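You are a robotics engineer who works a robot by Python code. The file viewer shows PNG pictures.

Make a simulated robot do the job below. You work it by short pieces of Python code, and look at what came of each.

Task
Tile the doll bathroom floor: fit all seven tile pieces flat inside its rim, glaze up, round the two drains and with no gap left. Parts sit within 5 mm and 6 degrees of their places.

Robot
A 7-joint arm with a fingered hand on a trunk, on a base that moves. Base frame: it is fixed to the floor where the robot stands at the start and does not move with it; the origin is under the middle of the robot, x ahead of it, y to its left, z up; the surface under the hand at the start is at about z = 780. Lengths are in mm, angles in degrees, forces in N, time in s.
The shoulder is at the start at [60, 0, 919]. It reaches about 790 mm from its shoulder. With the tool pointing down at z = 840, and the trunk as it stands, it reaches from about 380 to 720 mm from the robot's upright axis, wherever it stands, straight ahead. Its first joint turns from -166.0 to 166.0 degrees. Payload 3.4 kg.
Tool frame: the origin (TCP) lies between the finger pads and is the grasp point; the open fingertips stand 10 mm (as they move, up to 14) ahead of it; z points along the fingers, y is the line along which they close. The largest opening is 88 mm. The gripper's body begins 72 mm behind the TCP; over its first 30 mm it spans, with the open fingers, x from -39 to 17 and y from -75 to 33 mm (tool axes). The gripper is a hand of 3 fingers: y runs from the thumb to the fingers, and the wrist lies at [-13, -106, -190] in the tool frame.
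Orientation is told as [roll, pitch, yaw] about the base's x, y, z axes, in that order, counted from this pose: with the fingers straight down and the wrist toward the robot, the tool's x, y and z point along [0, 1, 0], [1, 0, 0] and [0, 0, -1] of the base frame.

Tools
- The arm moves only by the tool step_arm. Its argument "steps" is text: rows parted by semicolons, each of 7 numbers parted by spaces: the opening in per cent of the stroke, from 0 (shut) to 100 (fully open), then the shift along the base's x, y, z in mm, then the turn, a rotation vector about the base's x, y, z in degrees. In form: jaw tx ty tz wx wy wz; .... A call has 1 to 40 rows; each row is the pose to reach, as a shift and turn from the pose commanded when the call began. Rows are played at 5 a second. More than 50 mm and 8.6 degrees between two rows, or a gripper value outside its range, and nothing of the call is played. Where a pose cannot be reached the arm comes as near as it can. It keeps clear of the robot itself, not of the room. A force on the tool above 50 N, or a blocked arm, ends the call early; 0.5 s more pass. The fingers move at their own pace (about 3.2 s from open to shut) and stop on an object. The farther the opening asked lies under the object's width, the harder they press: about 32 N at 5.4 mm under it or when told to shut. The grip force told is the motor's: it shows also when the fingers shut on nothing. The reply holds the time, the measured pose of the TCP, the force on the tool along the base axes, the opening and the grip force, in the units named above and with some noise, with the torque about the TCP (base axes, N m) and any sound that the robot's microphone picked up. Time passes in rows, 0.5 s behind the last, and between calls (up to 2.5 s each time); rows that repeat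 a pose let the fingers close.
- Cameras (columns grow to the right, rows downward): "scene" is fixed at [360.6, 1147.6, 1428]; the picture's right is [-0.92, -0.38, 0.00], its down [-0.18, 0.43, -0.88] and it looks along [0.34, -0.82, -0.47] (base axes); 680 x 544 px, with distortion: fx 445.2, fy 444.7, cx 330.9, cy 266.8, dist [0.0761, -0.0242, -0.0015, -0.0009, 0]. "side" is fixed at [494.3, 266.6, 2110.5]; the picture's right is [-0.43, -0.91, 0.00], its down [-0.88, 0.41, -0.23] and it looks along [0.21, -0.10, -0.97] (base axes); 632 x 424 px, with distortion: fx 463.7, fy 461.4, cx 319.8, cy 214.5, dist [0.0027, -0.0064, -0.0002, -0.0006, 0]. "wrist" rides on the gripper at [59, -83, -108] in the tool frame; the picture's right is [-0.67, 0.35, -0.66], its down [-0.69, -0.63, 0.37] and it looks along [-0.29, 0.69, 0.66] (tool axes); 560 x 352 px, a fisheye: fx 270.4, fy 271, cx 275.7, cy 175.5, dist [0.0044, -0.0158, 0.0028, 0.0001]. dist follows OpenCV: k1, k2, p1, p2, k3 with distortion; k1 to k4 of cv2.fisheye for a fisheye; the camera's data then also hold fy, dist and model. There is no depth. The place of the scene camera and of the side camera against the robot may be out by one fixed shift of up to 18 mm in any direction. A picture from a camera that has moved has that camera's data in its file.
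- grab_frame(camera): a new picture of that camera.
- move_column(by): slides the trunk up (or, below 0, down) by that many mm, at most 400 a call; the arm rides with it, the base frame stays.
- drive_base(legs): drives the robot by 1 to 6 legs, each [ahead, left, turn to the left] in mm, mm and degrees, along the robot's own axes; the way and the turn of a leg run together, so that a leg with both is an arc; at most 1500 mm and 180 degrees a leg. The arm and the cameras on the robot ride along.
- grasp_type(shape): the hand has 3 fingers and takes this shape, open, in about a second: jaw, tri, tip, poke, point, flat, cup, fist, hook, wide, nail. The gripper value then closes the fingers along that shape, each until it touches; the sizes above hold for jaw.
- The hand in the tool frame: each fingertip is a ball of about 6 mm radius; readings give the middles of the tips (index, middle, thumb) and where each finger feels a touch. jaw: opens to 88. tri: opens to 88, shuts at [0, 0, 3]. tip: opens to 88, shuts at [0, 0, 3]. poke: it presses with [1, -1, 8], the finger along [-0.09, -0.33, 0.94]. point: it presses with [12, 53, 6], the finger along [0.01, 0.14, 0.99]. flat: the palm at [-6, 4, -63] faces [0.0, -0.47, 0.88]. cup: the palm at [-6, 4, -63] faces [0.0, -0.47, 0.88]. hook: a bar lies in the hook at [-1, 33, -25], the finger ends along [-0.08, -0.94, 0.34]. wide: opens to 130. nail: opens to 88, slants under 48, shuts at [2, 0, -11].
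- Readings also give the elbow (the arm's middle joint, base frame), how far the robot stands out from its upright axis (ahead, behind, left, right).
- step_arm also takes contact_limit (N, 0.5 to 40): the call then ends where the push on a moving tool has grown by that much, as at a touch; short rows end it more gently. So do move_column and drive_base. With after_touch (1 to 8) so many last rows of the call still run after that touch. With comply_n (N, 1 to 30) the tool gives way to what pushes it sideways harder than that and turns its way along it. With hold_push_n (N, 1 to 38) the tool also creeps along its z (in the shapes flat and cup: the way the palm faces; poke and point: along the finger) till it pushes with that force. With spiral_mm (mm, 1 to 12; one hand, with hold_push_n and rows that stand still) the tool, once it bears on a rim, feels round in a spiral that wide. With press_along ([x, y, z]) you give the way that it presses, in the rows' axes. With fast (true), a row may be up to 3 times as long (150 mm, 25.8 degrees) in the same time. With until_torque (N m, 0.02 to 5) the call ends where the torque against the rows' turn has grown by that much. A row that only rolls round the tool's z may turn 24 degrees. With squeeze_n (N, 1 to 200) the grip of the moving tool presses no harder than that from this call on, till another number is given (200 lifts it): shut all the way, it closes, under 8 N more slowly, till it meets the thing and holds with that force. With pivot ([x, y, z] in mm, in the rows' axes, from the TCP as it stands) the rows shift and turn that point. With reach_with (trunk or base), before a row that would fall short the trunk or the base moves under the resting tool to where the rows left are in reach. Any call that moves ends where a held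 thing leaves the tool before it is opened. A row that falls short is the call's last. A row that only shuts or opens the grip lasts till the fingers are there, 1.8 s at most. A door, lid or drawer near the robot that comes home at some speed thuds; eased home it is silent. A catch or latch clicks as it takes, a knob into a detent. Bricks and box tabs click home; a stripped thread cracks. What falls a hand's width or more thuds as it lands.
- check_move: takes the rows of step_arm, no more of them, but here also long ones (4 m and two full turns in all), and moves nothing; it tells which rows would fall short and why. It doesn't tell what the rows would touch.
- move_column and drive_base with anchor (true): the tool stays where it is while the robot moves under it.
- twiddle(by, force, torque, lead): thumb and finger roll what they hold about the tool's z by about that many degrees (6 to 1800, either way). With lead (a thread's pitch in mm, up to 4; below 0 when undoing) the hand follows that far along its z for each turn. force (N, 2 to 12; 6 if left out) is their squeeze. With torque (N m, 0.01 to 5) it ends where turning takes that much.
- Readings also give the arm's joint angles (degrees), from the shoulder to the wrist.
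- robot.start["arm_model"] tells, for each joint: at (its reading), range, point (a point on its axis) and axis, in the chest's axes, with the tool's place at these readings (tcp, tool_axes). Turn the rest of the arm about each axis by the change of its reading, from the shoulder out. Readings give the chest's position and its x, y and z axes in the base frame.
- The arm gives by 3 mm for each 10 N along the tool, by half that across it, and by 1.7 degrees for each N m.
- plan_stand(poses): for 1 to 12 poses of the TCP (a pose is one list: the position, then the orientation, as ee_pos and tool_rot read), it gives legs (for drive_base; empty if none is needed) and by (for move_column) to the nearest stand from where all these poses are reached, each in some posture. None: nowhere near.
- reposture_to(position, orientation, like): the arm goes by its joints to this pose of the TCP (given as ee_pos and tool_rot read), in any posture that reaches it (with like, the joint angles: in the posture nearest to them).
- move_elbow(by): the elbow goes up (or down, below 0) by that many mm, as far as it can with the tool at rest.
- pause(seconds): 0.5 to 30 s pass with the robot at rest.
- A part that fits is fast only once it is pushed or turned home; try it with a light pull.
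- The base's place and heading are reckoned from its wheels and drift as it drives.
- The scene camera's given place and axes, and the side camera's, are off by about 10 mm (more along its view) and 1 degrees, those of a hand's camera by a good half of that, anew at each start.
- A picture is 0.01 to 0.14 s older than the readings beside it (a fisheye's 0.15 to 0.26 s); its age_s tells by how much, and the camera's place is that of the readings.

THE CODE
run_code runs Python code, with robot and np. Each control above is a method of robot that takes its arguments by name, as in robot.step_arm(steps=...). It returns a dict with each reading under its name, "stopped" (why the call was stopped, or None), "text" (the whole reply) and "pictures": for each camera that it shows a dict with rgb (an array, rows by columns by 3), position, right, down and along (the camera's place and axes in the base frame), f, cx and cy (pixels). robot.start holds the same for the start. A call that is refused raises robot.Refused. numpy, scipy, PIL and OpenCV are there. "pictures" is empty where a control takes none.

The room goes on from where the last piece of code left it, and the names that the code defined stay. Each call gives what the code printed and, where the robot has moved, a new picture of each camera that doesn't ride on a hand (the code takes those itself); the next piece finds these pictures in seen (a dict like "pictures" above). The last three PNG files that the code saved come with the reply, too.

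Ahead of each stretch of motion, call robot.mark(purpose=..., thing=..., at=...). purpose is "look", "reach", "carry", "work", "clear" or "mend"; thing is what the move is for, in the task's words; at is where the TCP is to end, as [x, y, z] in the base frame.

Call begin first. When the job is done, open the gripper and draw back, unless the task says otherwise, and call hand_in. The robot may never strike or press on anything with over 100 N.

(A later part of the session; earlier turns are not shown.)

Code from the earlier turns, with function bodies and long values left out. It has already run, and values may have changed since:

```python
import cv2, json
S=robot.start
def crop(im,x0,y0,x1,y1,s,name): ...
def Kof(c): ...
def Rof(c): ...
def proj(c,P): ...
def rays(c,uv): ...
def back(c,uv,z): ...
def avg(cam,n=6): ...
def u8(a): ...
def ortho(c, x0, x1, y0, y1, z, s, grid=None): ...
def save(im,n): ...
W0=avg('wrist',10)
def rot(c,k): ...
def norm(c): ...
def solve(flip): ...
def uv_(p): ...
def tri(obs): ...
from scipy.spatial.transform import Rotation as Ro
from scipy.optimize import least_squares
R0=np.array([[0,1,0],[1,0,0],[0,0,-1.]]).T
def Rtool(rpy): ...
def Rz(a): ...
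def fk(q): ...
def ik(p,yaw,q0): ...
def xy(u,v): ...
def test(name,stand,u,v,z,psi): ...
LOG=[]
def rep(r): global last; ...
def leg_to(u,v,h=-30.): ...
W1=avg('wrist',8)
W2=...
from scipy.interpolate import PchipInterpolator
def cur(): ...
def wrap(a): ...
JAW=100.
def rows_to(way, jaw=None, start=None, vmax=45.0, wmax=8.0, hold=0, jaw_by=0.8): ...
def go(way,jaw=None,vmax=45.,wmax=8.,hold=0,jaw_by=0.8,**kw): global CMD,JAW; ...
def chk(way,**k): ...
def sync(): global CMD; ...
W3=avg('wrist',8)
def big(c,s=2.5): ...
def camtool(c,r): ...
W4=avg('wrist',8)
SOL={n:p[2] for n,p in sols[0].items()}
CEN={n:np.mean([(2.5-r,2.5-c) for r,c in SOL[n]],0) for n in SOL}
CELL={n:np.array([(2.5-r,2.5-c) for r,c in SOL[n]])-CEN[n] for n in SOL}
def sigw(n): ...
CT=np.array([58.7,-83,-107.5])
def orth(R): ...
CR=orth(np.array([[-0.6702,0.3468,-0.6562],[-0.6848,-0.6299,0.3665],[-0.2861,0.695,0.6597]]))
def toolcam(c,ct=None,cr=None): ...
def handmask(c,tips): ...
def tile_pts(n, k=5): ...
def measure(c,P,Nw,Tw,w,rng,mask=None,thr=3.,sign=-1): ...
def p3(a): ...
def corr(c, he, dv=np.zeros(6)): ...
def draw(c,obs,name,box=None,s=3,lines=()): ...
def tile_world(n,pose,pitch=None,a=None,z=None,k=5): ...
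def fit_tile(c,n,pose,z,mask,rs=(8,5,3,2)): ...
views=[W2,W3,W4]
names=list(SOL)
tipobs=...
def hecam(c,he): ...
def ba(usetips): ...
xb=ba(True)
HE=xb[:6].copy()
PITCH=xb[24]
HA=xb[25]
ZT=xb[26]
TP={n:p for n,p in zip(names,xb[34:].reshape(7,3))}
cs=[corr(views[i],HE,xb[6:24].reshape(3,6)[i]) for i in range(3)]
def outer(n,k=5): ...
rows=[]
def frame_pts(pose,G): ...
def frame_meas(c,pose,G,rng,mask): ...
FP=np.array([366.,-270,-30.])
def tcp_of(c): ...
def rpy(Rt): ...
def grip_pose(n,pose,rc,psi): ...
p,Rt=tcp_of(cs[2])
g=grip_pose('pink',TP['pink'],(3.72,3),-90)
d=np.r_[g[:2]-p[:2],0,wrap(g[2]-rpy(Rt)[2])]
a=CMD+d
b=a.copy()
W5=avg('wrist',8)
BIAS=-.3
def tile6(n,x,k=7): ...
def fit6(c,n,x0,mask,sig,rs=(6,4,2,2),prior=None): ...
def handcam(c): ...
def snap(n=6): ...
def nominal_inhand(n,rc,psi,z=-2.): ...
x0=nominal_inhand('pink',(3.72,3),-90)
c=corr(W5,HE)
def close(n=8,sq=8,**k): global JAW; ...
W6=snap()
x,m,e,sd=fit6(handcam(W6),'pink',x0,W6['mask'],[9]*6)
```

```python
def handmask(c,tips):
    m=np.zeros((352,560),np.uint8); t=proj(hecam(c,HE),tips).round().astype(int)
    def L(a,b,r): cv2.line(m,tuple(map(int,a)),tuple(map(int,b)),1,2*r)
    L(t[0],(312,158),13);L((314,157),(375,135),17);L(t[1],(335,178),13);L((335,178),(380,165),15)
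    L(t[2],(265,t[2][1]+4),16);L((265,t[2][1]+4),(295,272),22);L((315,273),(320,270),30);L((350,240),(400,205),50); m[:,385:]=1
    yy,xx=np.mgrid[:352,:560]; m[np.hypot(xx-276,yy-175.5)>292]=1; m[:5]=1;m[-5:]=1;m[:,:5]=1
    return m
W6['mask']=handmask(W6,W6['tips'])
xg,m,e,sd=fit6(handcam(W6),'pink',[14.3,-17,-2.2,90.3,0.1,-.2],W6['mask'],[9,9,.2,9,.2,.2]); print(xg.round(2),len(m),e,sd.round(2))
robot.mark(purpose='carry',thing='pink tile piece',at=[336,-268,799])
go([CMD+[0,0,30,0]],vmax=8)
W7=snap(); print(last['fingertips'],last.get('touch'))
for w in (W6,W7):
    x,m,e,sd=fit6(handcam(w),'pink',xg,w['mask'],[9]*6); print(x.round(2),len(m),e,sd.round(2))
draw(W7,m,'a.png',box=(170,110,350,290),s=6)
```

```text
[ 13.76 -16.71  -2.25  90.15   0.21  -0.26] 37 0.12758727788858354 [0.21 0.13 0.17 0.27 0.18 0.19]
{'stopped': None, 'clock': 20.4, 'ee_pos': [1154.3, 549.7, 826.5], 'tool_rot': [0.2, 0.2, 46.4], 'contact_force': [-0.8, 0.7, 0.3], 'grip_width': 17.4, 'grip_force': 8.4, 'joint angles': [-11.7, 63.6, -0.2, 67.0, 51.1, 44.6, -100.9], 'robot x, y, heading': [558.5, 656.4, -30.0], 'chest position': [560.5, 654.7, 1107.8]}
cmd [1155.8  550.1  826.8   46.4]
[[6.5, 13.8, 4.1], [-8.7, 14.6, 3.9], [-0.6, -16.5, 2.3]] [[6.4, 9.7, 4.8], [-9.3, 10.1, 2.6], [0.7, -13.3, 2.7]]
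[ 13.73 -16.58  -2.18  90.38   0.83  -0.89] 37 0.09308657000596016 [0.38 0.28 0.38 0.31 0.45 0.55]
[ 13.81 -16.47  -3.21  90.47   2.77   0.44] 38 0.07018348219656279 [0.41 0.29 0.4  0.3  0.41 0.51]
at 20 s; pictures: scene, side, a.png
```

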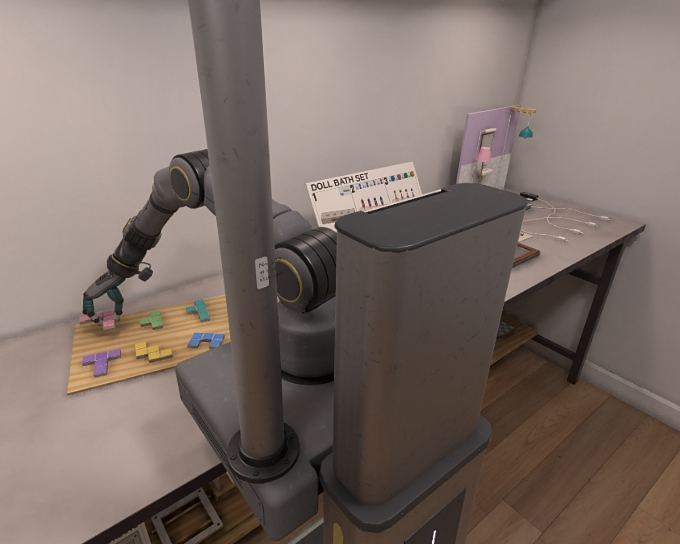

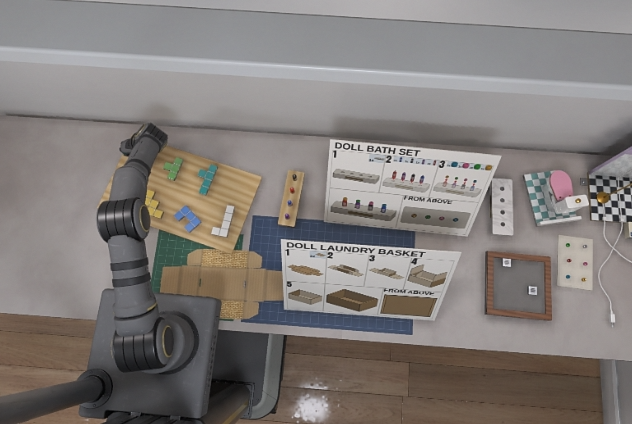

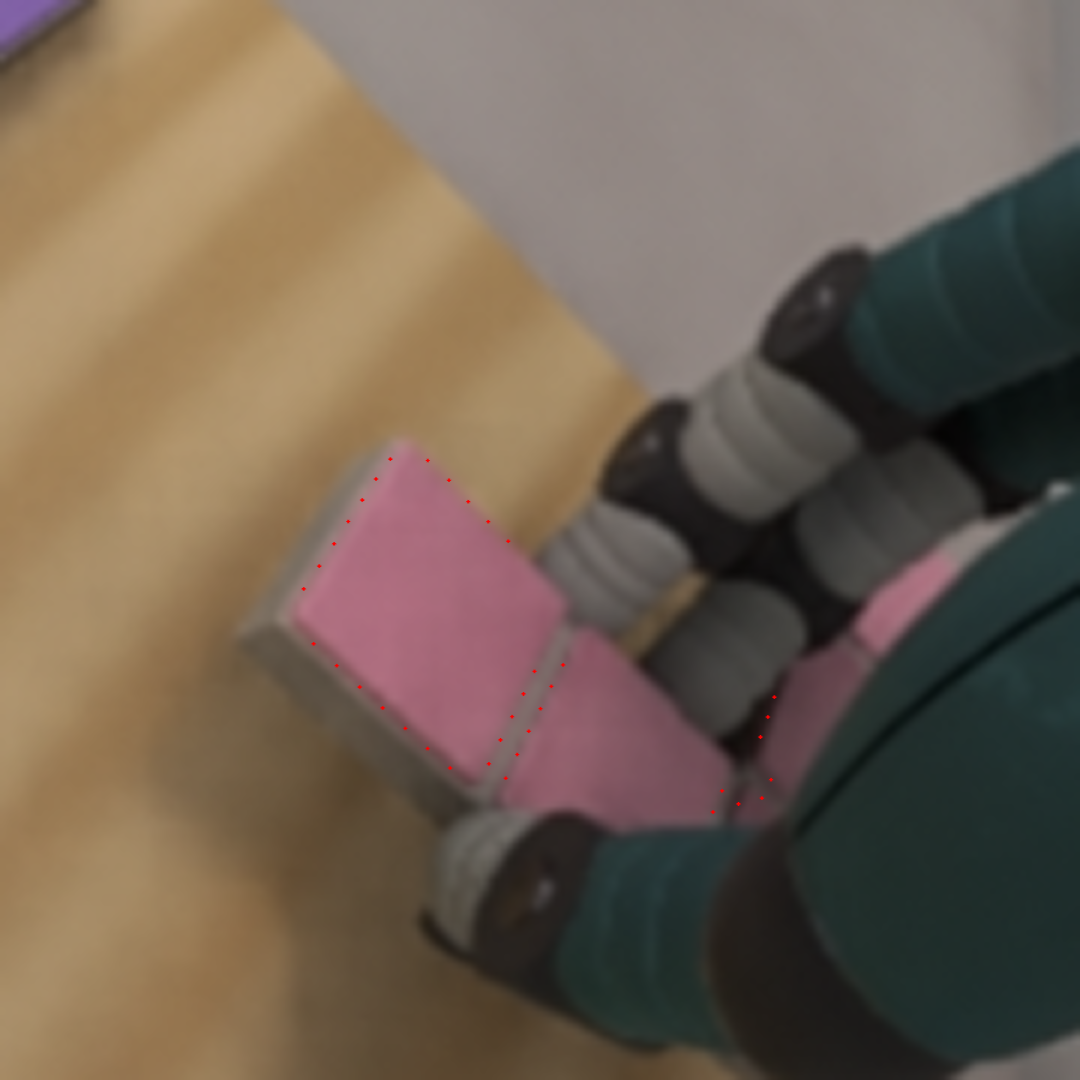

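```python
def stand(): 
    x,y,h=last['robot x, y, heading']; return np.array([.8660254*x-.5*y,.5*x+.8660254*y])
def carry_pose(next_stand,tuv,yaw,z=1100):
    return np.r_[xy(*(stand()+np.array(tuv)-next_stand)),z,yaw]
cp=carry_pose((-10,60),(424,-63),-60); print(cp)
chk([cp])
go([cp])
W8=snap(3); x,m,e,sd=fit6(handcam(W8),'pink',xg,W8['mask'],[9]*6); print(x.round(2),len(m),e)
if last['stopped'] is None and len(m)>20 and abs(x[4])<8:
    rep(robot.drive_base(legs=[leg_to(-10,60)])); sync()
    F1=snap(); x,m,e,sd=fit6(handcam(F1),'pink',xg,F1['mask'],[9]*6); print(x.round(2),len(m),e)
    save(big(F1),'a.png')
```

```text
[ 872.85501994  332.8788715  1100.          -60.        ]
15 rows: every row is in reach
fingertips at the last pose, as now bent (base frame): [[884.0, 323.0, 1095.0], [872.0, 315.0, 1096.0], [864.0, 347.0, 1097.0]]
{'stopped': None, 'clock': 24.7, 'ee_pos': [874.3, 331.6, 1099.5], 'tool_rot': [-0.1, 0.2, -60.1], 'contact_force': [0.1, -0.4, -1.0], 'grip_width': 18.4, 'grip_force': 7.4, 'joint angles': [-4.9, -11.0, -19.2, 121.8, -22.4, 34.7, 29.5], 'robot x, y, heading': [558.5, 656.4, -30.0], 'chest position': [559.7, 654.7, 1107.8]}
cmd [ 872.86  332.88 1100.    -60.  ]
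[ 12.53 -16.86  -1.99  89.74   3.85  -0.57] 37 0.04636919670039513
{'stopped': None, 'clock': 29.1, 'ee_pos': [328.9, -266.9, 1098.7], 'tool_rot': [-0.1, 0.2, -60.7], 'contact_force': [-0.6, 0.6, -0.5], 'grip_width': 19.1, 'grip_force': 8.2, 'joint angles': [-4.9, -11.1, -19.2, 121.8, -22.4, 34.6, 29.5], 'robot x, y, heading': [21.5, 62.7, -30.7], 'chest position': [18.6, 60.9, 1108.5]}
[ 13.15 -16.92  -1.39  89.85   0.96  -2.14] 34 0.044194875263770694
at 29 s; pictures: scene, side, a.png
```

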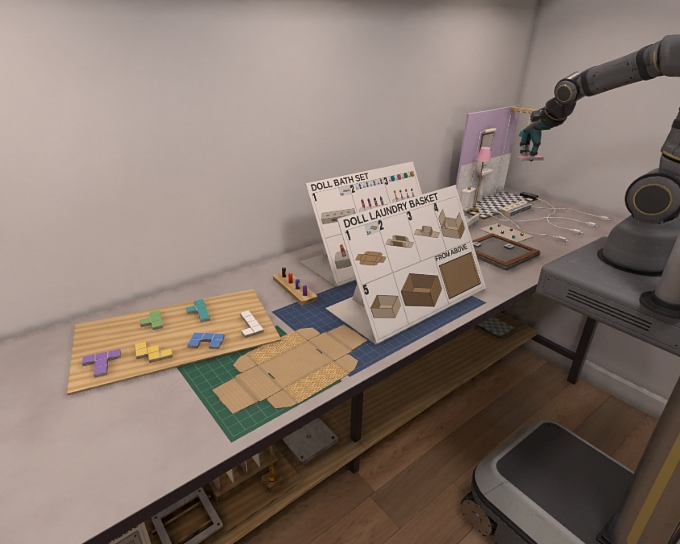

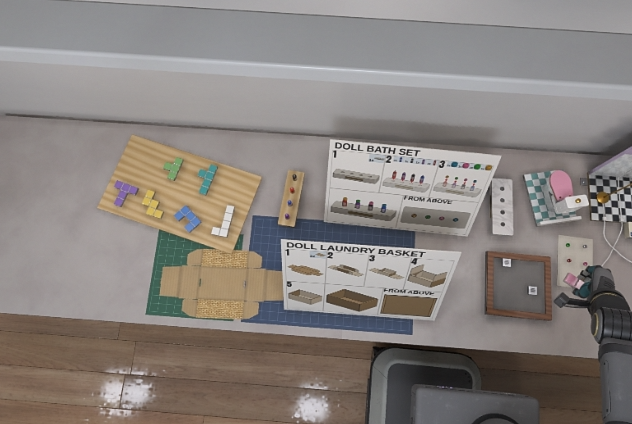

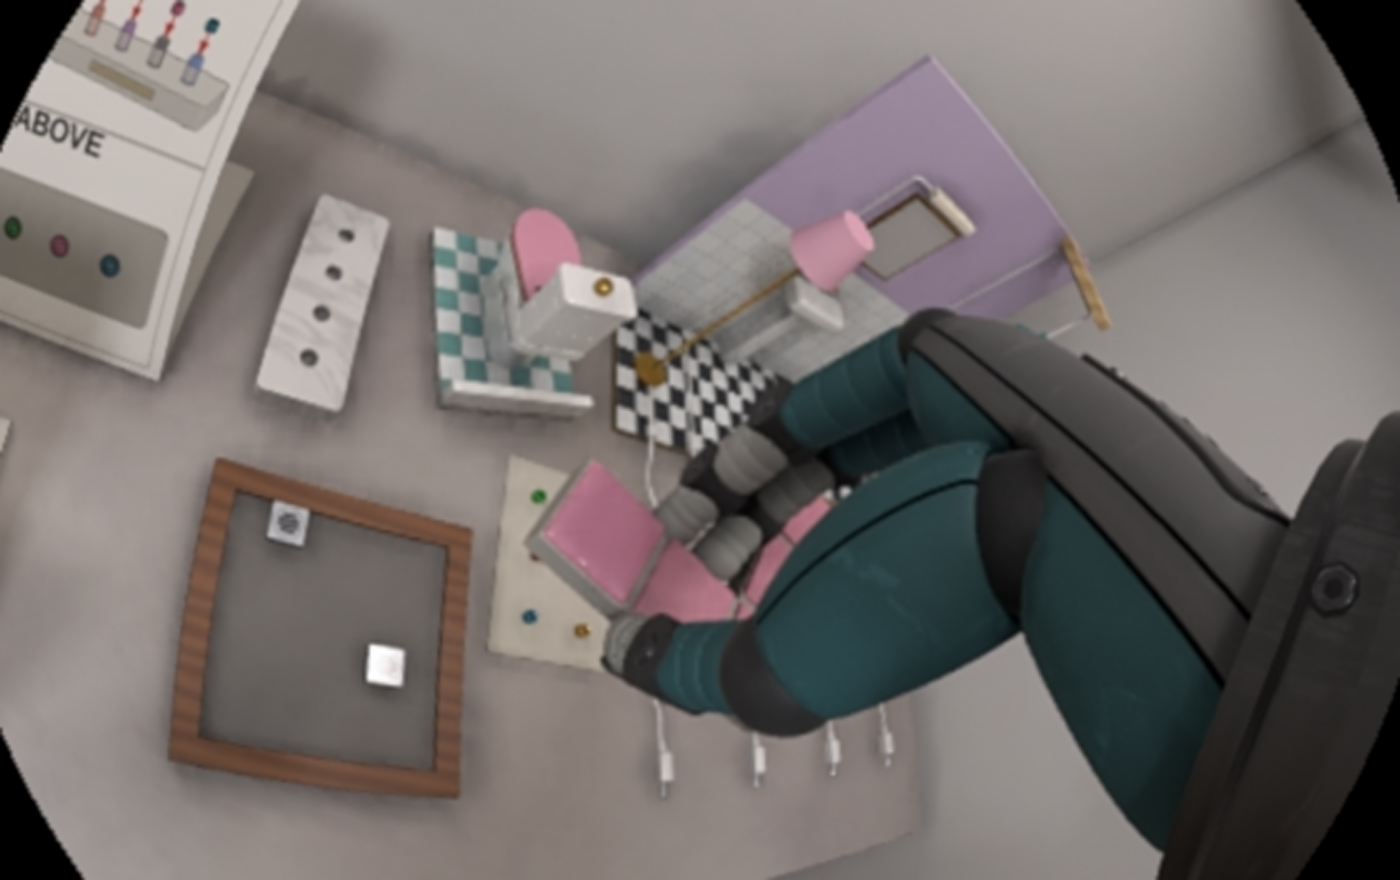

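```python
def held_mask(w,n,x,pad=4):
    m=w['mask'].copy(); c=handcam(w); R=Ro.from_rotvec([x[4],x[5],0],degrees=True).as_matrix()@Rz(x[3]); t=np.zeros_like(m)
    for cc in CELL[n]:
        P=np.array([[cc[0]*PITCH+a,cc[1]*PITCH+b,z] for a in (-12.3,12.3) for b in (-12.3,12.3) for z in (0,-8)])@R.T+x[:3]
        cv2.fillConvexPoly(t,cv2.convexHull(proj(c,P).round().astype(np.int32)),1)
    return m|cv2.dilate(t,np.ones((2*pad+1,2*pad+1),np.uint8))
G=dict(Hi=73.7,Ho=90.3,zr=791.,zd=795.4,ad=11.8,p=PITCH)
def Gz(dz): g=dict(G); g['zr']+=dz; g['zd']+=dz; return g
def fit_frame(c,pose,mask,rs=(12,8,5,3,2),dz=0.):
    x=np.r_[pose[:3],dz]
    for rng in rs:
        m,nn,ok=frame_meas(c,x[:3],Gz(x[3]),rng,mask)
        r=least_squares(lambda x:((proj(c,frame_pts(x[:3],Gz(x[3]))[0])-m)*nn).sum(1)[ok],x,loss='cauchy',f_scale=max(.4,rng/4)); x=r.x
    return x,m[ok],np.median(np.abs(r.fun))
xf,m,e=fit_frame(corr(F1,HE),[367,-271,-30.2],held_mask(F1,'pink',xg)); print(xf.round(2),len(m),e)
def place_pose(n,xf,xh,bias=(0,0)):
    yaw=xf[2]-xh[3]; c=Rz(xf[2])[:2,:2]@(CEN[n]*PITCH+bias)+xf[:2]
    return np.r_[c-Rz(yaw)[:2,:2]@xh[:2],yaw]
pp=place_pose('pink',xf,xg); print(pp)
if e<.3 and len(m)>150:
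    go([(pp[0],pp[1],822,pp[2])])
    F2=snap(8); xf2,m,e=fit_frame(corr(F2,HE),xf,held_mask(F2,'pink',xg)); print(xf2.round(2),len(m),e)
    x,m2,e,sd=fit6(handcam(F2),'pink',xg,F2['mask'],[9]*6); print(x.round(2),len(m2),e)
    draw(F2,np.r_[m,m2],'a.png')
    save(np.vstack([np.hstack([cv2.resize(u8(w['rgb'])[170:270,200:350],None,fx=5,fy=5,interpolation=cv2.INTER_CUBIC) for w in ws]) for ws in ((W6,W8),(F1,F2))]),'b.png')
```

```text
[ 356.24 -273.71  -30.7     1.97] 192 0.09215019554414086
[ 323.96396424 -269.87876519 -120.85171337]
{'stopped': None, 'clock': 31.4, 'ee_pos': [324.6, -269.6, 825.1], 'tool_rot': [-0.2, 0.1, -120.7], 'contact_force': [0.2, -0.1, -0.8], 'grip_width': 17.5, 'grip_force': 8.5, 'joint angles': [-6.4, 42.0, -10.6, 113.5, -54.5, 37.5, 136.1], 'robot x, y, heading': [21.5, 62.9, -30.7], 'chest position': [19.0, 60.6, 1108.5]}
cmd [ 323.96 -269.88  822.   -120.85]
[ 352.92 -270.71  -30.84    6.26] 111 0.18098603069246022
[ 1.388e+01 -1.650e+01 -2.650e+00  9.083e+01  1.730e+00 -4.000e-02] 37 0.06508885652816326
at 31 s; pictures: scene, side, a.png, b.png
```

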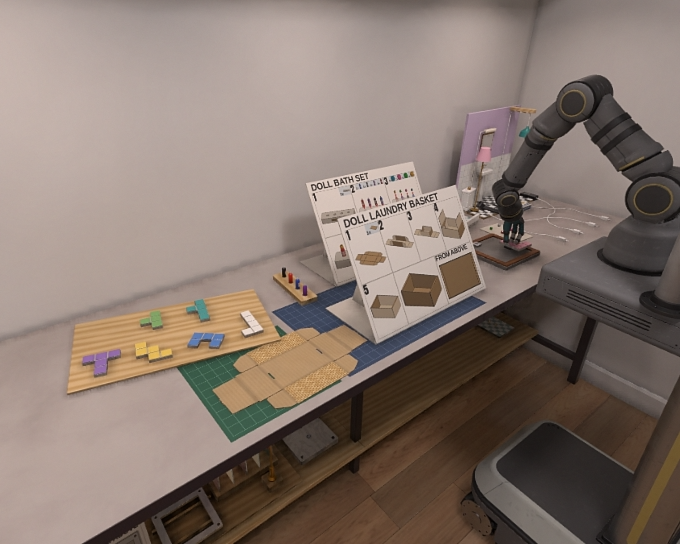

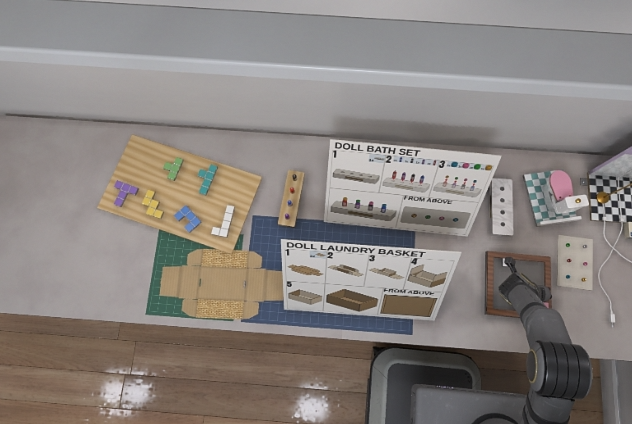

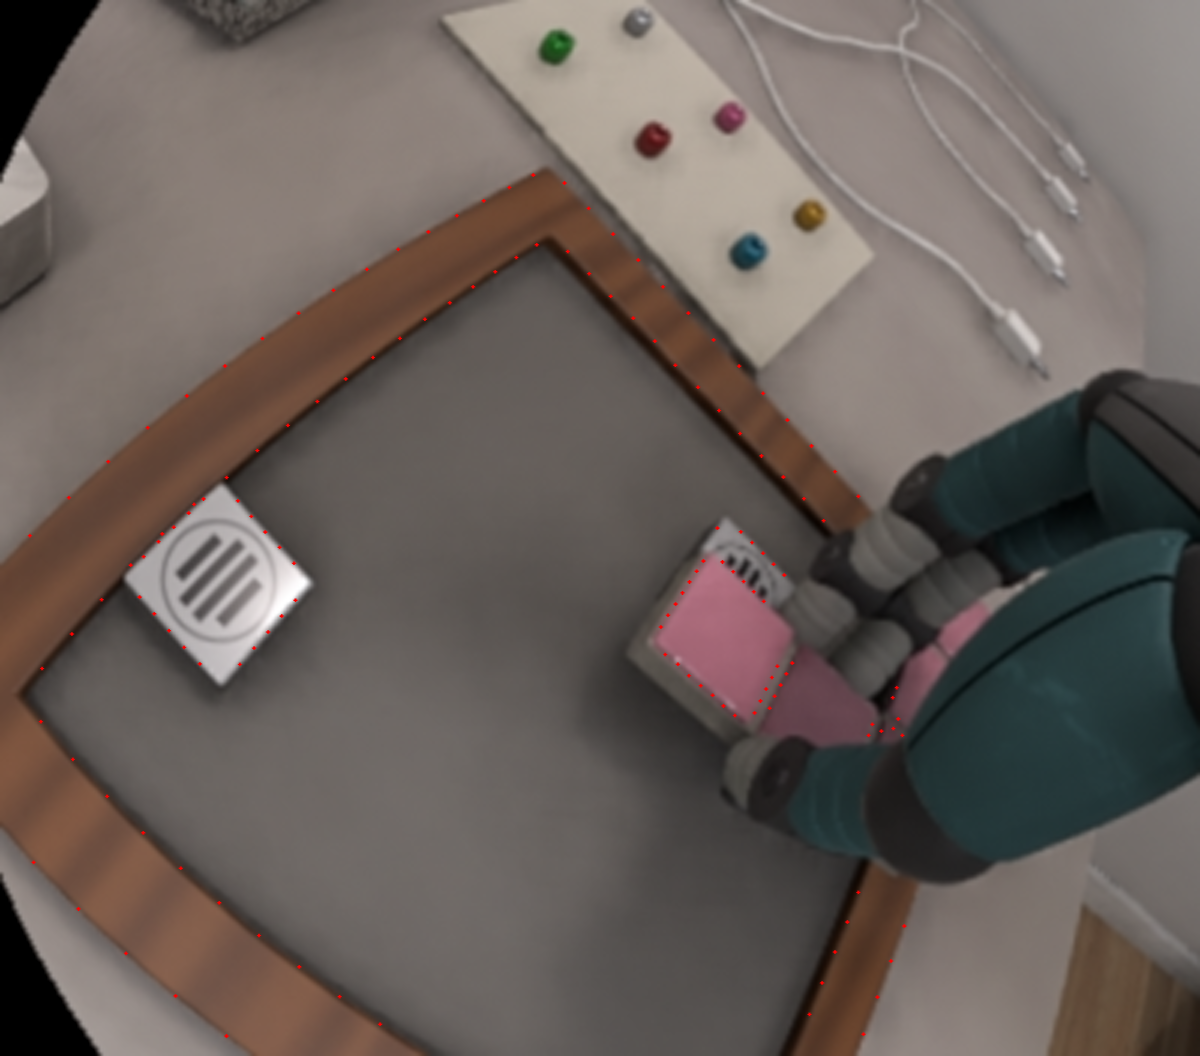

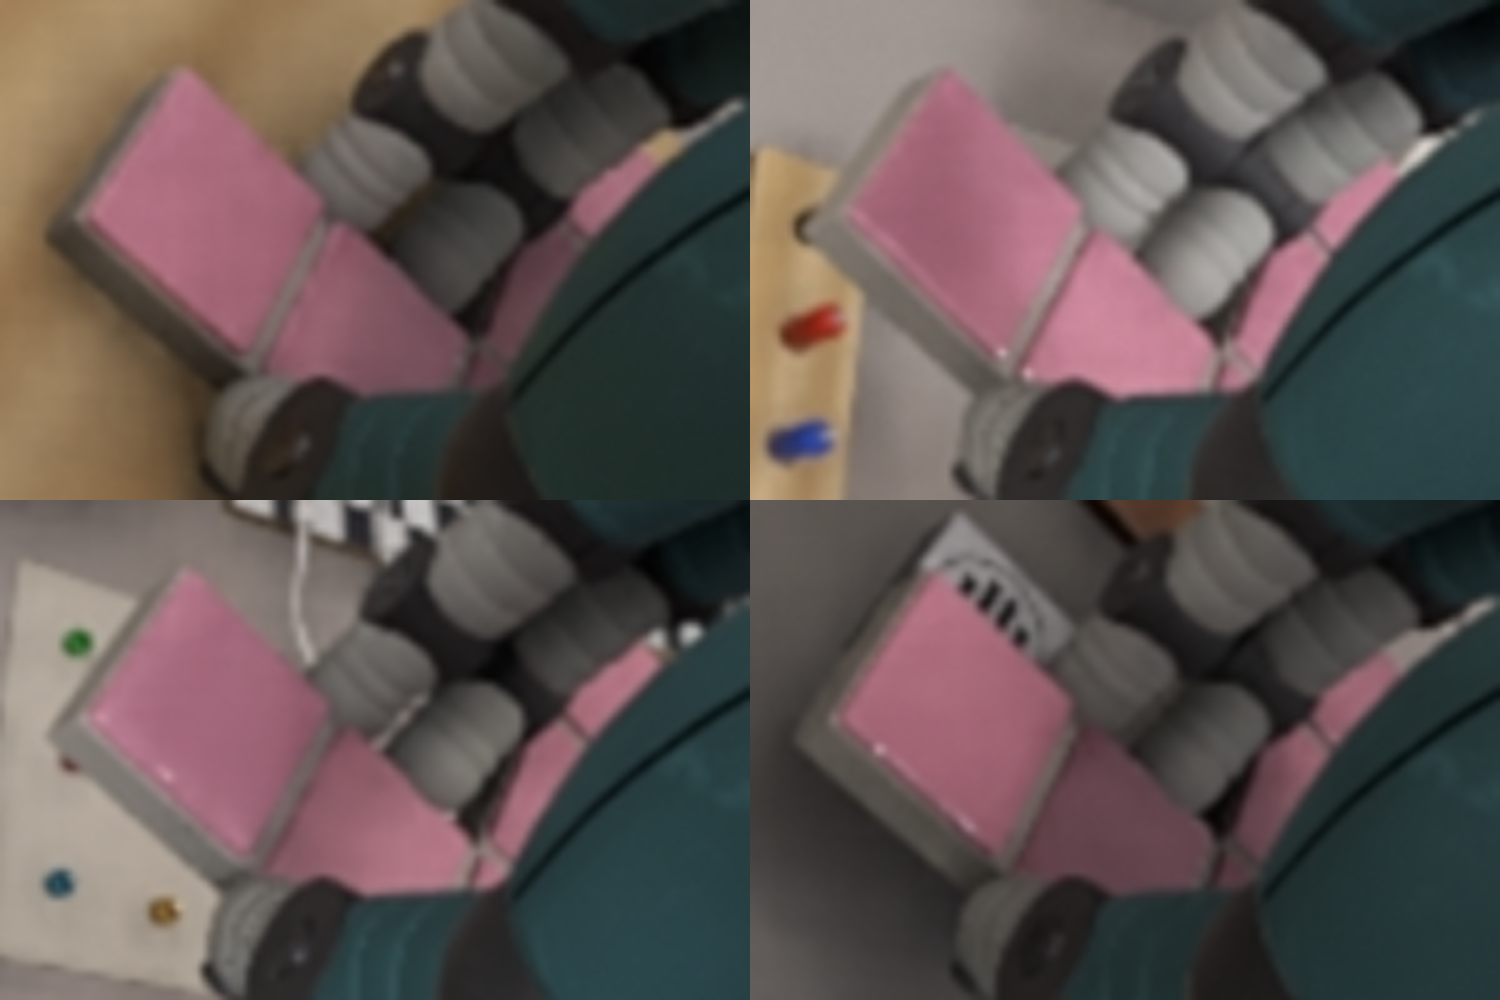

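```python
def frame_pts(pose,G):
    P=[];N=[];K=[]
    for nn in ((1,0),(-1,0),(0,1),(0,-1)):
        nn=np.array(nn,float); t=np.array([-nn[1],nn[0]])
        def add(base,ss,z,nrm,k):
            P.append(np.c_[base+np.outer(ss,t),np.full(len(ss),z)]);N.append(np.tile(nrm,(len(ss),1)));K.append(np.full(len(ss),k))
        add(nn*G['Hi'],np.linspace(-69,69,24),G['zr'],-nn,0)
        add(nn*G['Ho'],np.linspace(-85,85,24),G['zr'],nn,1)
        for r,c in ((0,1),(3,4)): add(np.array([2.5-r,2.5-c])*G['p']+nn*G['ad'],np.linspace(-8,8,7),G['zd'],nn,2)
        add(nn*G['Hi'],np.linspace(-66,66,16),G['zf'],-nn,3)
    R=Rz(pose[2]); N=np.vstack(N)
    return np.vstack(P)@R.T+[pose[0],pose[1],0],p3(N)@R.T,p3(np.c_[-N[:,1],N[:,0]])@R.T,np.concatenate(K)
def frame_meas(c,pose,G,rng,mask):
    P,N,T,K=frame_pts(pose,G); L=frame_pts([0,0,0],G)[0]
    lum=np.array([.4,.3,.3])
    m,nn,ok=measure(c,P,N,T,np.array([.8,-.25,-.55]),rng,mask,thr=2)
    m2,_,ok2=measure(c,P,N,T,np.array([.1,.3,.6]),rng,mask,thr=8); s=K==2; m[s]=m2[s]; ok[s]=ok2[s]
    wall=((proj(c,P-[0,0,3.5])-proj(c,P))*nn).sum(1)   # px width of a visible wall under the edge
    m2,_,ok2=measure(c,P,N,T,np.array([1.,0,0]),rng,mask,thr=5); s=(K<2)&(wall>2.); m[s]=m2[s]; ok[s]=ok2[s]
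    m2,_,ok2=measure(c,P,N,T,np.array([0,.3,.7]),rng,mask,thr=4,sign=1); s=K==3; m[s]=m2[s]; ok[s]=(ok2&(wall>2.))[s]
    ok&=~((K!=2)&(K!=1)&(L[:,0]>72)&(abs(L[:,1]-1.5*G['p'])<17))
    return m,nn,ok
G['zf']=787.4
def Gz(dz): g=dict(G); g['zr']+=dz; g['zd']+=dz; g['zf']+=dz; return g
for w,r in ((W0,S),(W1,LOG[0]),(W2,LOG[1]),(W3,LOG[2]),(W4,LOG[3]),(W5,LOG[5])): w['ee']=r['ee_pos']; w['rot']=r['tool_rot']; w['mask']=handmask(w,w['tips'])
def fuse(w):
    R1=orth(Rof(w)).T@CR; R2=Rtool(w['rot']); R=orth(R1+R2); d=dict(w)
    d['position']=.5*(w['position']+np.array(w['ee'])+R@CT); d['right'],d['down'],d['along']=CR@R.T; return d
FV=[(W0,0,W0['mask'],[367.6,-271,-30.2]),(W1,0,W1['mask'],[367.6,-271,-30.2]),(F1,1,held_mask(F1,'pink',xg),xf),(F2,1,held_mask(F2,'pink',xg),xf2)]
TV=[(W2,0,W2['mask'],names),(W3,0,W3['mask'],names),(W4,0,W4['mask'],names),(W5,0,W5['mask'],names),(W7,0,held_mask(W7,'pink',xg),[n for n in names if n!='pink']),(W8,0,held_mask(W8,'pink',xg),[n for n in names if n!='pink'])]
def rob(e): return np.sign(e)*np.sqrt(np.log1p(e*e))
def bigba():
    fo=[]
    for w,s,mk,p0 in FV:
        c=corr(fuse(w),HE); x,_,_=fit_frame(c,p0,mk,rs=(6,4,2),dz=p0[3] if len(p0)>3 else 0); fo.append(frame_meas(c,x[:3],Gz(x[3]),2,mk)+(x,))
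    to=[]
    for i,(w,s,mk,ns) in enumerate(TV):
        c=corr(fuse(w),HE)
        for n in ns:
            p,o=fit_tile(c,n,TP[n],ZT+1,mk,rs=(3,2,2))
            if o is not None: to.append((i,n,o))
    ns=max(f[1] for f in FV)+1; nv=len(FV)+len(TV)
    x0=np.r_[HE,PITCH,HA,ZT,BIAS,G['Hi'],G['Ho'],G['zr'],G['zd'],G['zf'],G['ad'],0,0,np.concatenate([TP[n] for n in names]),np.concatenate([[o[3][:3] for o,f in zip(fo,FV) if f[1]==s][0] for s in range(ns)]),np.zeros(6*nv)]
    fw=[fuse(v[0]) for v in FV+TV]
    def f(x):
        he=x[:6]; g=dict(p=x[6],Hi=x[10],Ho=x[11],zr=x[12],zd=x[13],zf=x[14],ad=x[15]); tp=x[18:39].reshape(7,3); fp=x[39:39+3*ns].reshape(ns,3); dv=x[39+3*ns:].reshape(nv,6)
        cs=[corr(w,he,d) for w,d in zip(fw,dv)]; r=[]
        for i,(m,nn,ok,_) in enumerate(fo):
            P,_,_,K=frame_pts(fp[FV[i][1]],g); r.append(.7*rob((((proj(cs[i],P)-m)*nn).sum(1)+np.where(K==2,x[16],np.where(K<2,x[17],0)))[ok]/.4))
        for i,n,(m,nn,ok,_) in to:
            r.append(.7*rob((((proj(cs[len(FV)+i],tile_world(n,tp[names.index(n)],x[6],x[7],x[8])[0])-m)*nn).sum(1)+x[9])[ok]/.4))
        r+=[he/[3,3,3,.5,.5,.5],(dv/[.7,.7,.7,.08,.08,.08]).ravel(),x[[9,16,17]]/.4,((proj(hecam(W4,he),[t for t,_ in tipobs])-[q for _,q in tipobs])/2.5).ravel()]
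        return np.concatenate(r)
    r=least_squares(f,x0,max_nfev=25); x=r.x; sd=np.sqrt(np.diag(np.linalg.inv(r.jac.T@r.jac)))
    np.set_printoptions(suppress=True,linewidth=150)
    print(r.cost,len(r.fun))
    for k,a,b in zip('hx hy hz rx ry rz pitch ha zt bias Hi Ho zr zd zf ad bd br'.split(),x,sd): print(k,round(a,2),round(b,2),end=' | ')
    print(); print(x[39:39+3*ns].round(2)); print(x[39+3*ns:].reshape(nv,6).round(2)); return x
xc=bigba()
```

```text
265.05140809274735 2796
hx 0.99 0.49 | hy 2.93 0.5 | hz 0.88 0.88 | rx -0.38 0.06 | ry -0.58 0.06 | rz 0.08 0.14 | pitch 24.14 0.05 | ha 11.12 0.04 | zt 796.96 1.04 | bias -0.26 0.04 | Hi 72.61 0.16 | Ho 89.0 0.19 | zr 799.38 1.21 | zd 803.16 1.2 | zf 796.01 1.23 | ad 11.17 0.09 | bd 0.25 0.08 | br -0.0 0.06 | 
[ 364.62 -270.92  -30.33  354.12 -271.18  -30.94]
[[ 0.25 -0.34  0.46 -0.03 -0.02 -0.01]
 [-0.24  0.33  0.37  0.03  0.01  0.01]
 [-0.26  0.24  0.36 -0.    0.03 -0.02]
 [ 0.26 -0.24 -1.13  0.03  0.01  0.02]
 [ 1.38  0.53 -0.3   0.02 -0.09  0.03]
 [-0.   -0.58  0.48 -0.   -0.01 -0.01]
 [-1.31  0.02  0.41 -0.    0.03  0.  ]
 [ 0.27  0.32 -0.19  0.02  0.02 -0.01]
 [ 0.59 -0.01 -1.08 -0.02 -0.   -0.01]
 [-0.92 -0.27  0.64 -0.02  0.05 -0.  ]]
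at 31 s; pictures: none, as the robot has not moved
```

```python
def adopt(x):
    global HE,PITCH,HA,ZT,BIAS,G,TP
    HE=x[:6].copy(); PITCH,HA,ZT,BIAS=x[6:10]; G=dict(p=x[6],Hi=x[10],Ho=x[11],zr=x[12],zd=x[13],zf=x[14],ad=x[15]); TP={n:p for n,p in zip(names,x[18:39].reshape(7,3))}
adopt(xc)
def R6(x): return Ro.from_rotvec([x[4],x[5],0],degrees=True).as_matrix()@Rz(x[3])
def outline(n,hb):
    segs=[]; has=lambda q:any(np.abs(CELL[n]-q).sum(1)<1e-6)
    for c in CELL[n]:
        for m in np.array([(1,0),(-1,0),(0,1),(0,-1)]):
            if has(c+m): continue
            e=[]
            for t in (np.array([-m[1],m[0]]),np.array([m[1],-m[0]])):
                l=hb if not has(c+t) else (PITCH-hb if has(c+t+m) else PITCH/2)
                e.append(c*PITCH+m*hb+t*l)
            segs.append((np.linspace(e[0],e[1],7),m))
    return segs
def tile_lines(c,n,x,hb=11.4,th=7.6,col=(0,255,255)):
    L=[]; R=R6(x)
    for cc in CELL[n]:
        q=np.array([(1,1),(1,0),(1,-1),(0,-1),(-1,-1),(-1,0),(-1,1),(0,1),(1,1)])*HA+cc*PITCH
        L.append((proj(c,p3(q)@R.T+x[:3]),col))
    if th:
      for s,m in outline(n,hb):
        P=(p3(s)-[0,0,th])@R.T+x[:3]
        if (c['position']-P[3])@(R@np.r_[m,0])>0: L.append((proj(c,P),(255,255,0)))
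    return L
xg,m,e,sd=fit6(handcam(W6),'pink',[14.3,-17,0,90.3,0.1,-.2],W6['mask'],[9,9,9,9,.2,.2]); print(xg.round(2),len(m),e,sd.round(2))
x5,m,e,sd=fit6(handcam(W5),'pink',[14.3,-17,0,90.3,0.1,-.2],W5['mask'],[9,9,9,9,.2,.2]); print(x5.round(2),len(m),e,sd.round(2))
xh,m,e,sd=fit6(handcam(F2),'pink',xg,F2['mask'],[9]*6); print(xh.round(2),len(m),e,sd.round(2))
draw(F2,m,'a.png',box=(200,165,355,265),s=9,lines=tile_lines(handcam(F2),'pink',xh))
draw(W5,[],'b.png',box=(200,165,355,275),s=9,lines=tile_lines(handcam(W5),'pink',x5))
```

```text
[ 12.02 -15.22  -0.09  90.02   0.19  -0.25] 37 0.11603092311958174 [0.28 0.19 0.32 0.27 0.19 0.19]
[ 11.78 -15.52   0.02  90.15   0.19  -0.27] 57 0.08767611509735918 [0.24 0.18 0.29 0.21 0.18 0.18]
[ 12.02 -14.92  -0.32  90.71   1.72   0.04] 37 0.06805672235329607 [0.38 0.29 0.39 0.3  0.43 0.54]
at 31 s; pictures: a.png, b.png
```

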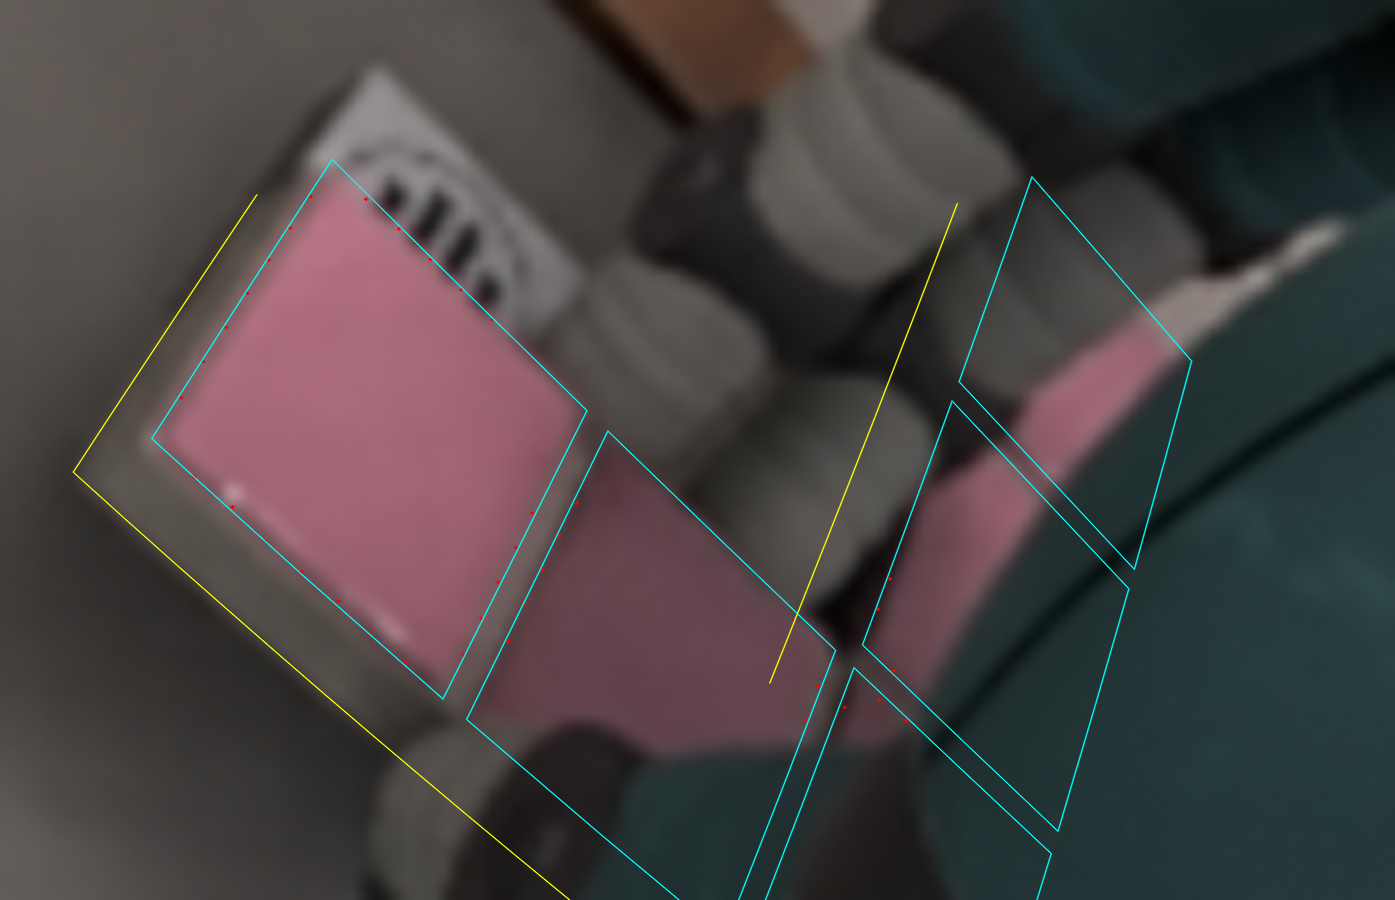

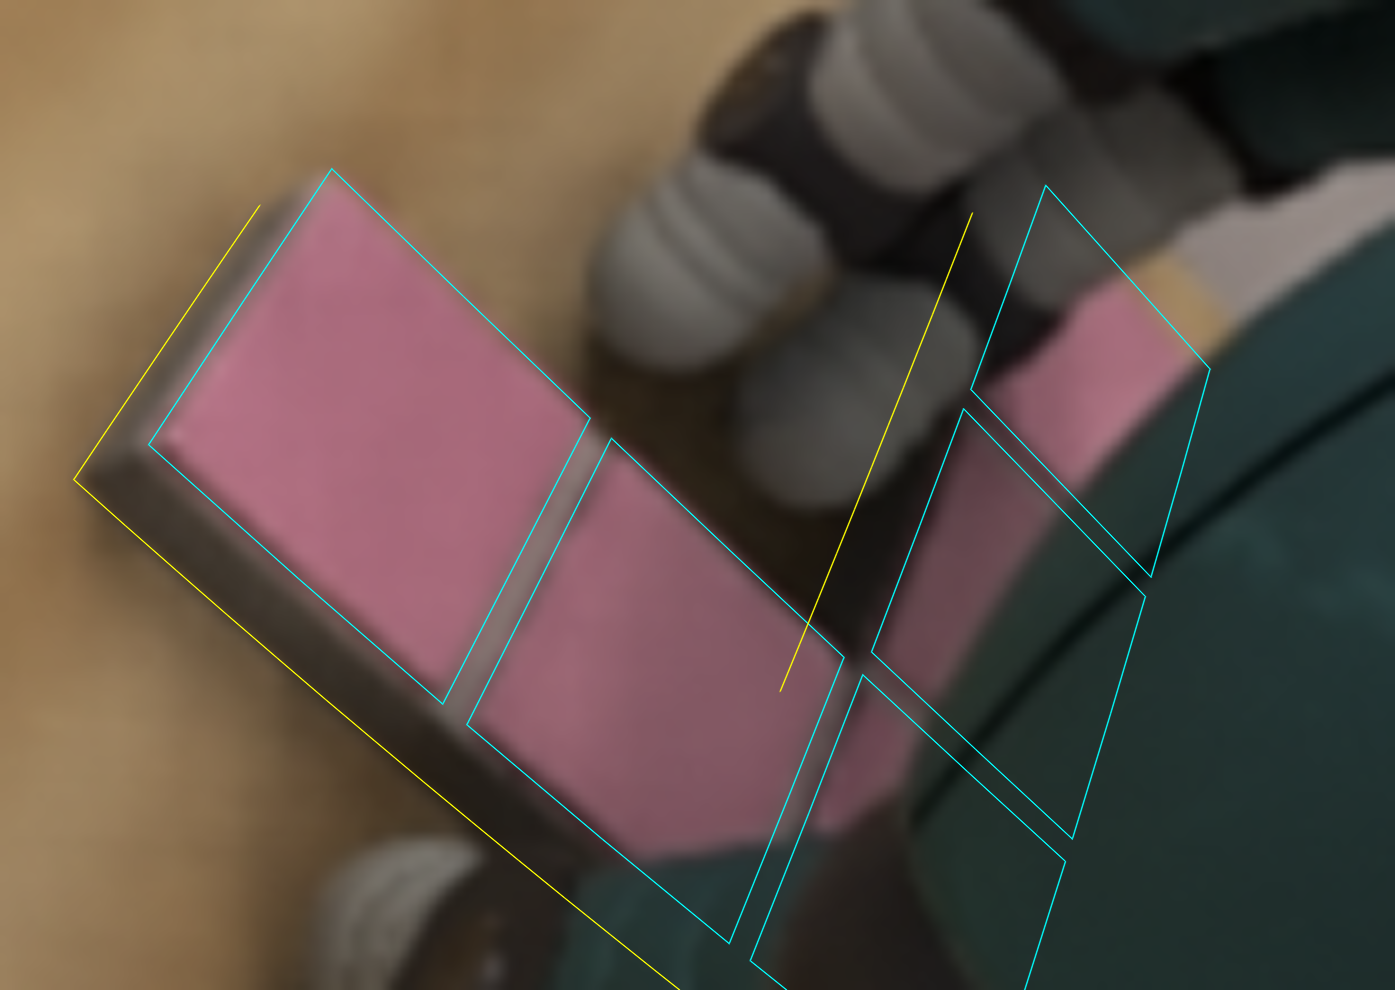

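```python
TH=8.2;HB=11.3
def pad6(w): return np.r_[np.array(w,float),np.zeros(6)][:6]
CMD=pad6(CMD)
def rows_to(way,jaw=None,start=None,vmax=45.,wmax=8.,hold=0,jaw_by=0.8):
    s0=pad6(CMD if start is None else start); P=np.vstack([s0]+[pad6(w) for w in way])
    cost=lambda D:np.maximum(np.linalg.norm(D[:,:3],axis=1)/vmax,np.linalg.norm(D[:,3:],axis=1)/wmax)+1e-9
    t=np.r_[0,np.cumsum(cost(np.diff(P,axis=0)))]; sp=PchipInterpolator(t,P)
    tt=np.linspace(0,t[-1],600); c=np.r_[0,np.cumsum(cost(np.diff(sp(tt),axis=0)))]; n=1
    while True:
        i=np.arange(n); w=np.minimum(1,np.minimum((i+1)/2.5,(n-i)/2.5)) if n>1 else np.array([.5])
        if w.sum()>=c[-1]: break
        n+=1
    Q=sp(np.interp(np.cumsum(w)/w.sum()*c[-1],c,tt)); j1=JAW if jaw is None else jaw
    js=JAW+(j1-JAW)*np.minimum(1,(np.arange(n)+1)/max(1,n*jaw_by))
    rows=['%.1f %.2f %.2f %.2f %.3f %.3f %.3f'%(j,*(q[:3]-s0[:3]),*Ro.from_matrix(R6(q)@R6(s0).T).as_rotvec(degrees=True)) for j,q in zip(js,Q)]
    return '; '.join(rows+rows[-1:]*hold),P[-1],j1
def to6(p,R,near=0.):
    z=R[:,2]; ax=np.cross([0,0,1.],z); s=np.linalg.norm(ax); rv=ax/max(s,1e-12)*np.arcsin(s)
    Y=Ro.from_rotvec(-rv).as_matrix()@R; yaw=np.degrees(np.arctan2(Y[1,0],Y[0,0]))
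    return np.r_[p,near+wrap(yaw-near),np.degrees(rv[:2])]
def go(way,jaw=None,vmax=45.,wmax=8.,hold=0,jaw_by=0.8,**kw):
    global CMD,JAW
    st,end,j=rows_to(way,jaw,None,vmax,wmax,hold,jaw_by); z0=last['ee_pos'][2]
    r=rep(robot.step_arm(steps=st,**kw)); JAW=j
    if r['stopped'] is not None:
        import re
        k=re.search(r'row (\d+)',r['stopped']); k=int(k.group(1)) if k else 1
        row=np.array(st.split(';')[max(0,k-3)].split(),float)
        end=to6(CMD[:3]+row[1:4],Ro.from_rotvec(row[4:],degrees=True).as_matrix()@R6(CMD),end[3])
    CMD=end; print('cmd',CMD.round(2),'touch',r.get('touch')); return r
def sync():
    global CMD
    c=cur(); c[3]=CMD[3]+wrap(c[3]-CMD[3]); CMD=pad6(c)
def hand_of(w):
    p,Rt=tcp_of(corr(fuse(w),HE)); return p,Rt@R0.T
def rc2t(n,rc): return (np.array([2.5-rc[0],2.5-rc[1]])-CEN[n])*PITCH
def in_frame(w,n,xf,xh):
    p,Rh=hand_of(w); Rf=Rz(xf[2]); R=Rf.T@Rh@R6(xh); t=Rf.T@(p+Rh@xh[:3]-[xf[0],xf[1],G['zf']+xf[3]])
    print('tile in frame: yaw,tilts',to6(t,R)[3:].round(2))
    for rc,cc in zip(SOL[n],CELL[n]): print('  ',rc,(R@np.r_[cc*PITCH,-TH]+t-np.r_[(cc+CEN[n])*PITCH,0]).round(2))
def place_cmd(w,n,xf,xh,h,tilt=(0,0),rc=None,bias=(0,0),dyaw=0.):
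    p,Rh=hand_of(w); Rf=Rz(xf[2]); piv=np.r_[np.zeros(2) if rc is None else rc2t(n,rc),-TH]
    Rd=Rf@R6([0,0,0,dyaw,*tilt]); pw=Rf@np.r_[piv[:2]+CEN[n]*PITCH+bias,h]+[xf[0],xf[1],G['zf']+xf[3]]
    Rn=Rd@R6(xh).T; pn=pw-Rd@piv-Rn@xh[:3]; c=pad6(w['cmd'])
    return to6(c[:3]+pn-p,Rn@Rh.T@R6(c),c[3])
def look_place(n,xf,xh,name='a.png',sig=(2,2,.5,2,3,3),rs=(5,3,2,2),extra=()):
    w=snap(8); xh,m2,e2,sd=fit6(handcam(w),n,xh,w['mask'],np.array(sig),rs=(4,2,2)); print('in hand',xh.round(2),len(m2),round(e2,2))
    c=corr(fuse(w),HE); w['fm']=held_mask(w,n,xh); xf,m,e=fit_frame(c,xf,w['fm'],rs=rs,dz=xf[3]); print('frame',xf.round(2),len(m),round(e,2))
    in_frame(w,n,xf,xh); draw(w,np.r_[m,m2],name,lines=tile_lines(handcam(w),n,xh,th=0)); return w,xf,xh
xf,m,e=fit_frame(corr(fuse(F2),HE),xc[42:45],FV[3][2],rs=(3,2,2)); print(xf.round(2),len(m),e)
in_frame(F2,'pink',xf,xh)
t=place_cmd(F2,'pink',xf,xh,6.,tilt=(0,-7.5),rc=(5.47,4)); print(CMD.round(2),t.round(2))
go([t],vmax=4,wmax=2.5)
F3,xf,xh=look_place('pink',xf,xh)
```

```text
[ 353.89 -270.97  -30.97    1.17] 151 0.1147358366309714
tile in frame: yaw,tilts [ 1.03  0.22 -1.51]
   (5, 5) [ 6.07  1.46 18.41]
   (5, 4) [ 5.64  1.46 18.49]
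   (5, 3) [ 5.2   1.45 18.57]
   (4, 3) [ 5.19  1.89 19.21]
   (3, 3) [ 5.17  2.32 19.85]
[ 323.96 -269.88  822.   -120.85    0.      0.  ] [ 317.45 -268.25  813.93 -121.9    -3.25   -5.03]
{'stopped': None, 'clock': 33.2, 'ee_pos': [318.0, -267.2, 814.3], 'tool_rot': [5.6, 0.1, -121.7], 'contact_force': [0.1, -1.0, 0.1], 'grip_width': 17.4, 'grip_force': 7.9, 'joint angles': [-11.9, 42.5, -16.5, 118.9, -61.9, 29.7, 150.3], 'robot x, y, heading': [21.5, 62.9, -30.7], 'chest position': [19.0, 60.6, 1108.5]}
cmd [ 317.45 -268.25  813.93 -121.9    -3.25   -5.03] touch [[4.8, 10.4, 4.4], [-8.4, 9.7, 2.5], [0.5, -13.0, 3.0]]
in hand [ 11.22 -15.18  -0.27  88.33   1.39  -0.4 ] 35 0.06
frame [ 353.71 -271.29  -30.72    0.72] 160 0.19
tile in frame: yaw,tilts [-2.6  -0.43 -7.01]
   (5, 5) [-3.13  1.6   6.52]
   (5, 4) [-2.03  1.58  6.47]
   (5, 3) [-0.93  1.55  6.43]
   (4, 3) [-1.13  0.47  9.38]
   (3, 3) [-1.34 -0.62 12.33]
at 33 s; pictures: scene, side, a.png
```

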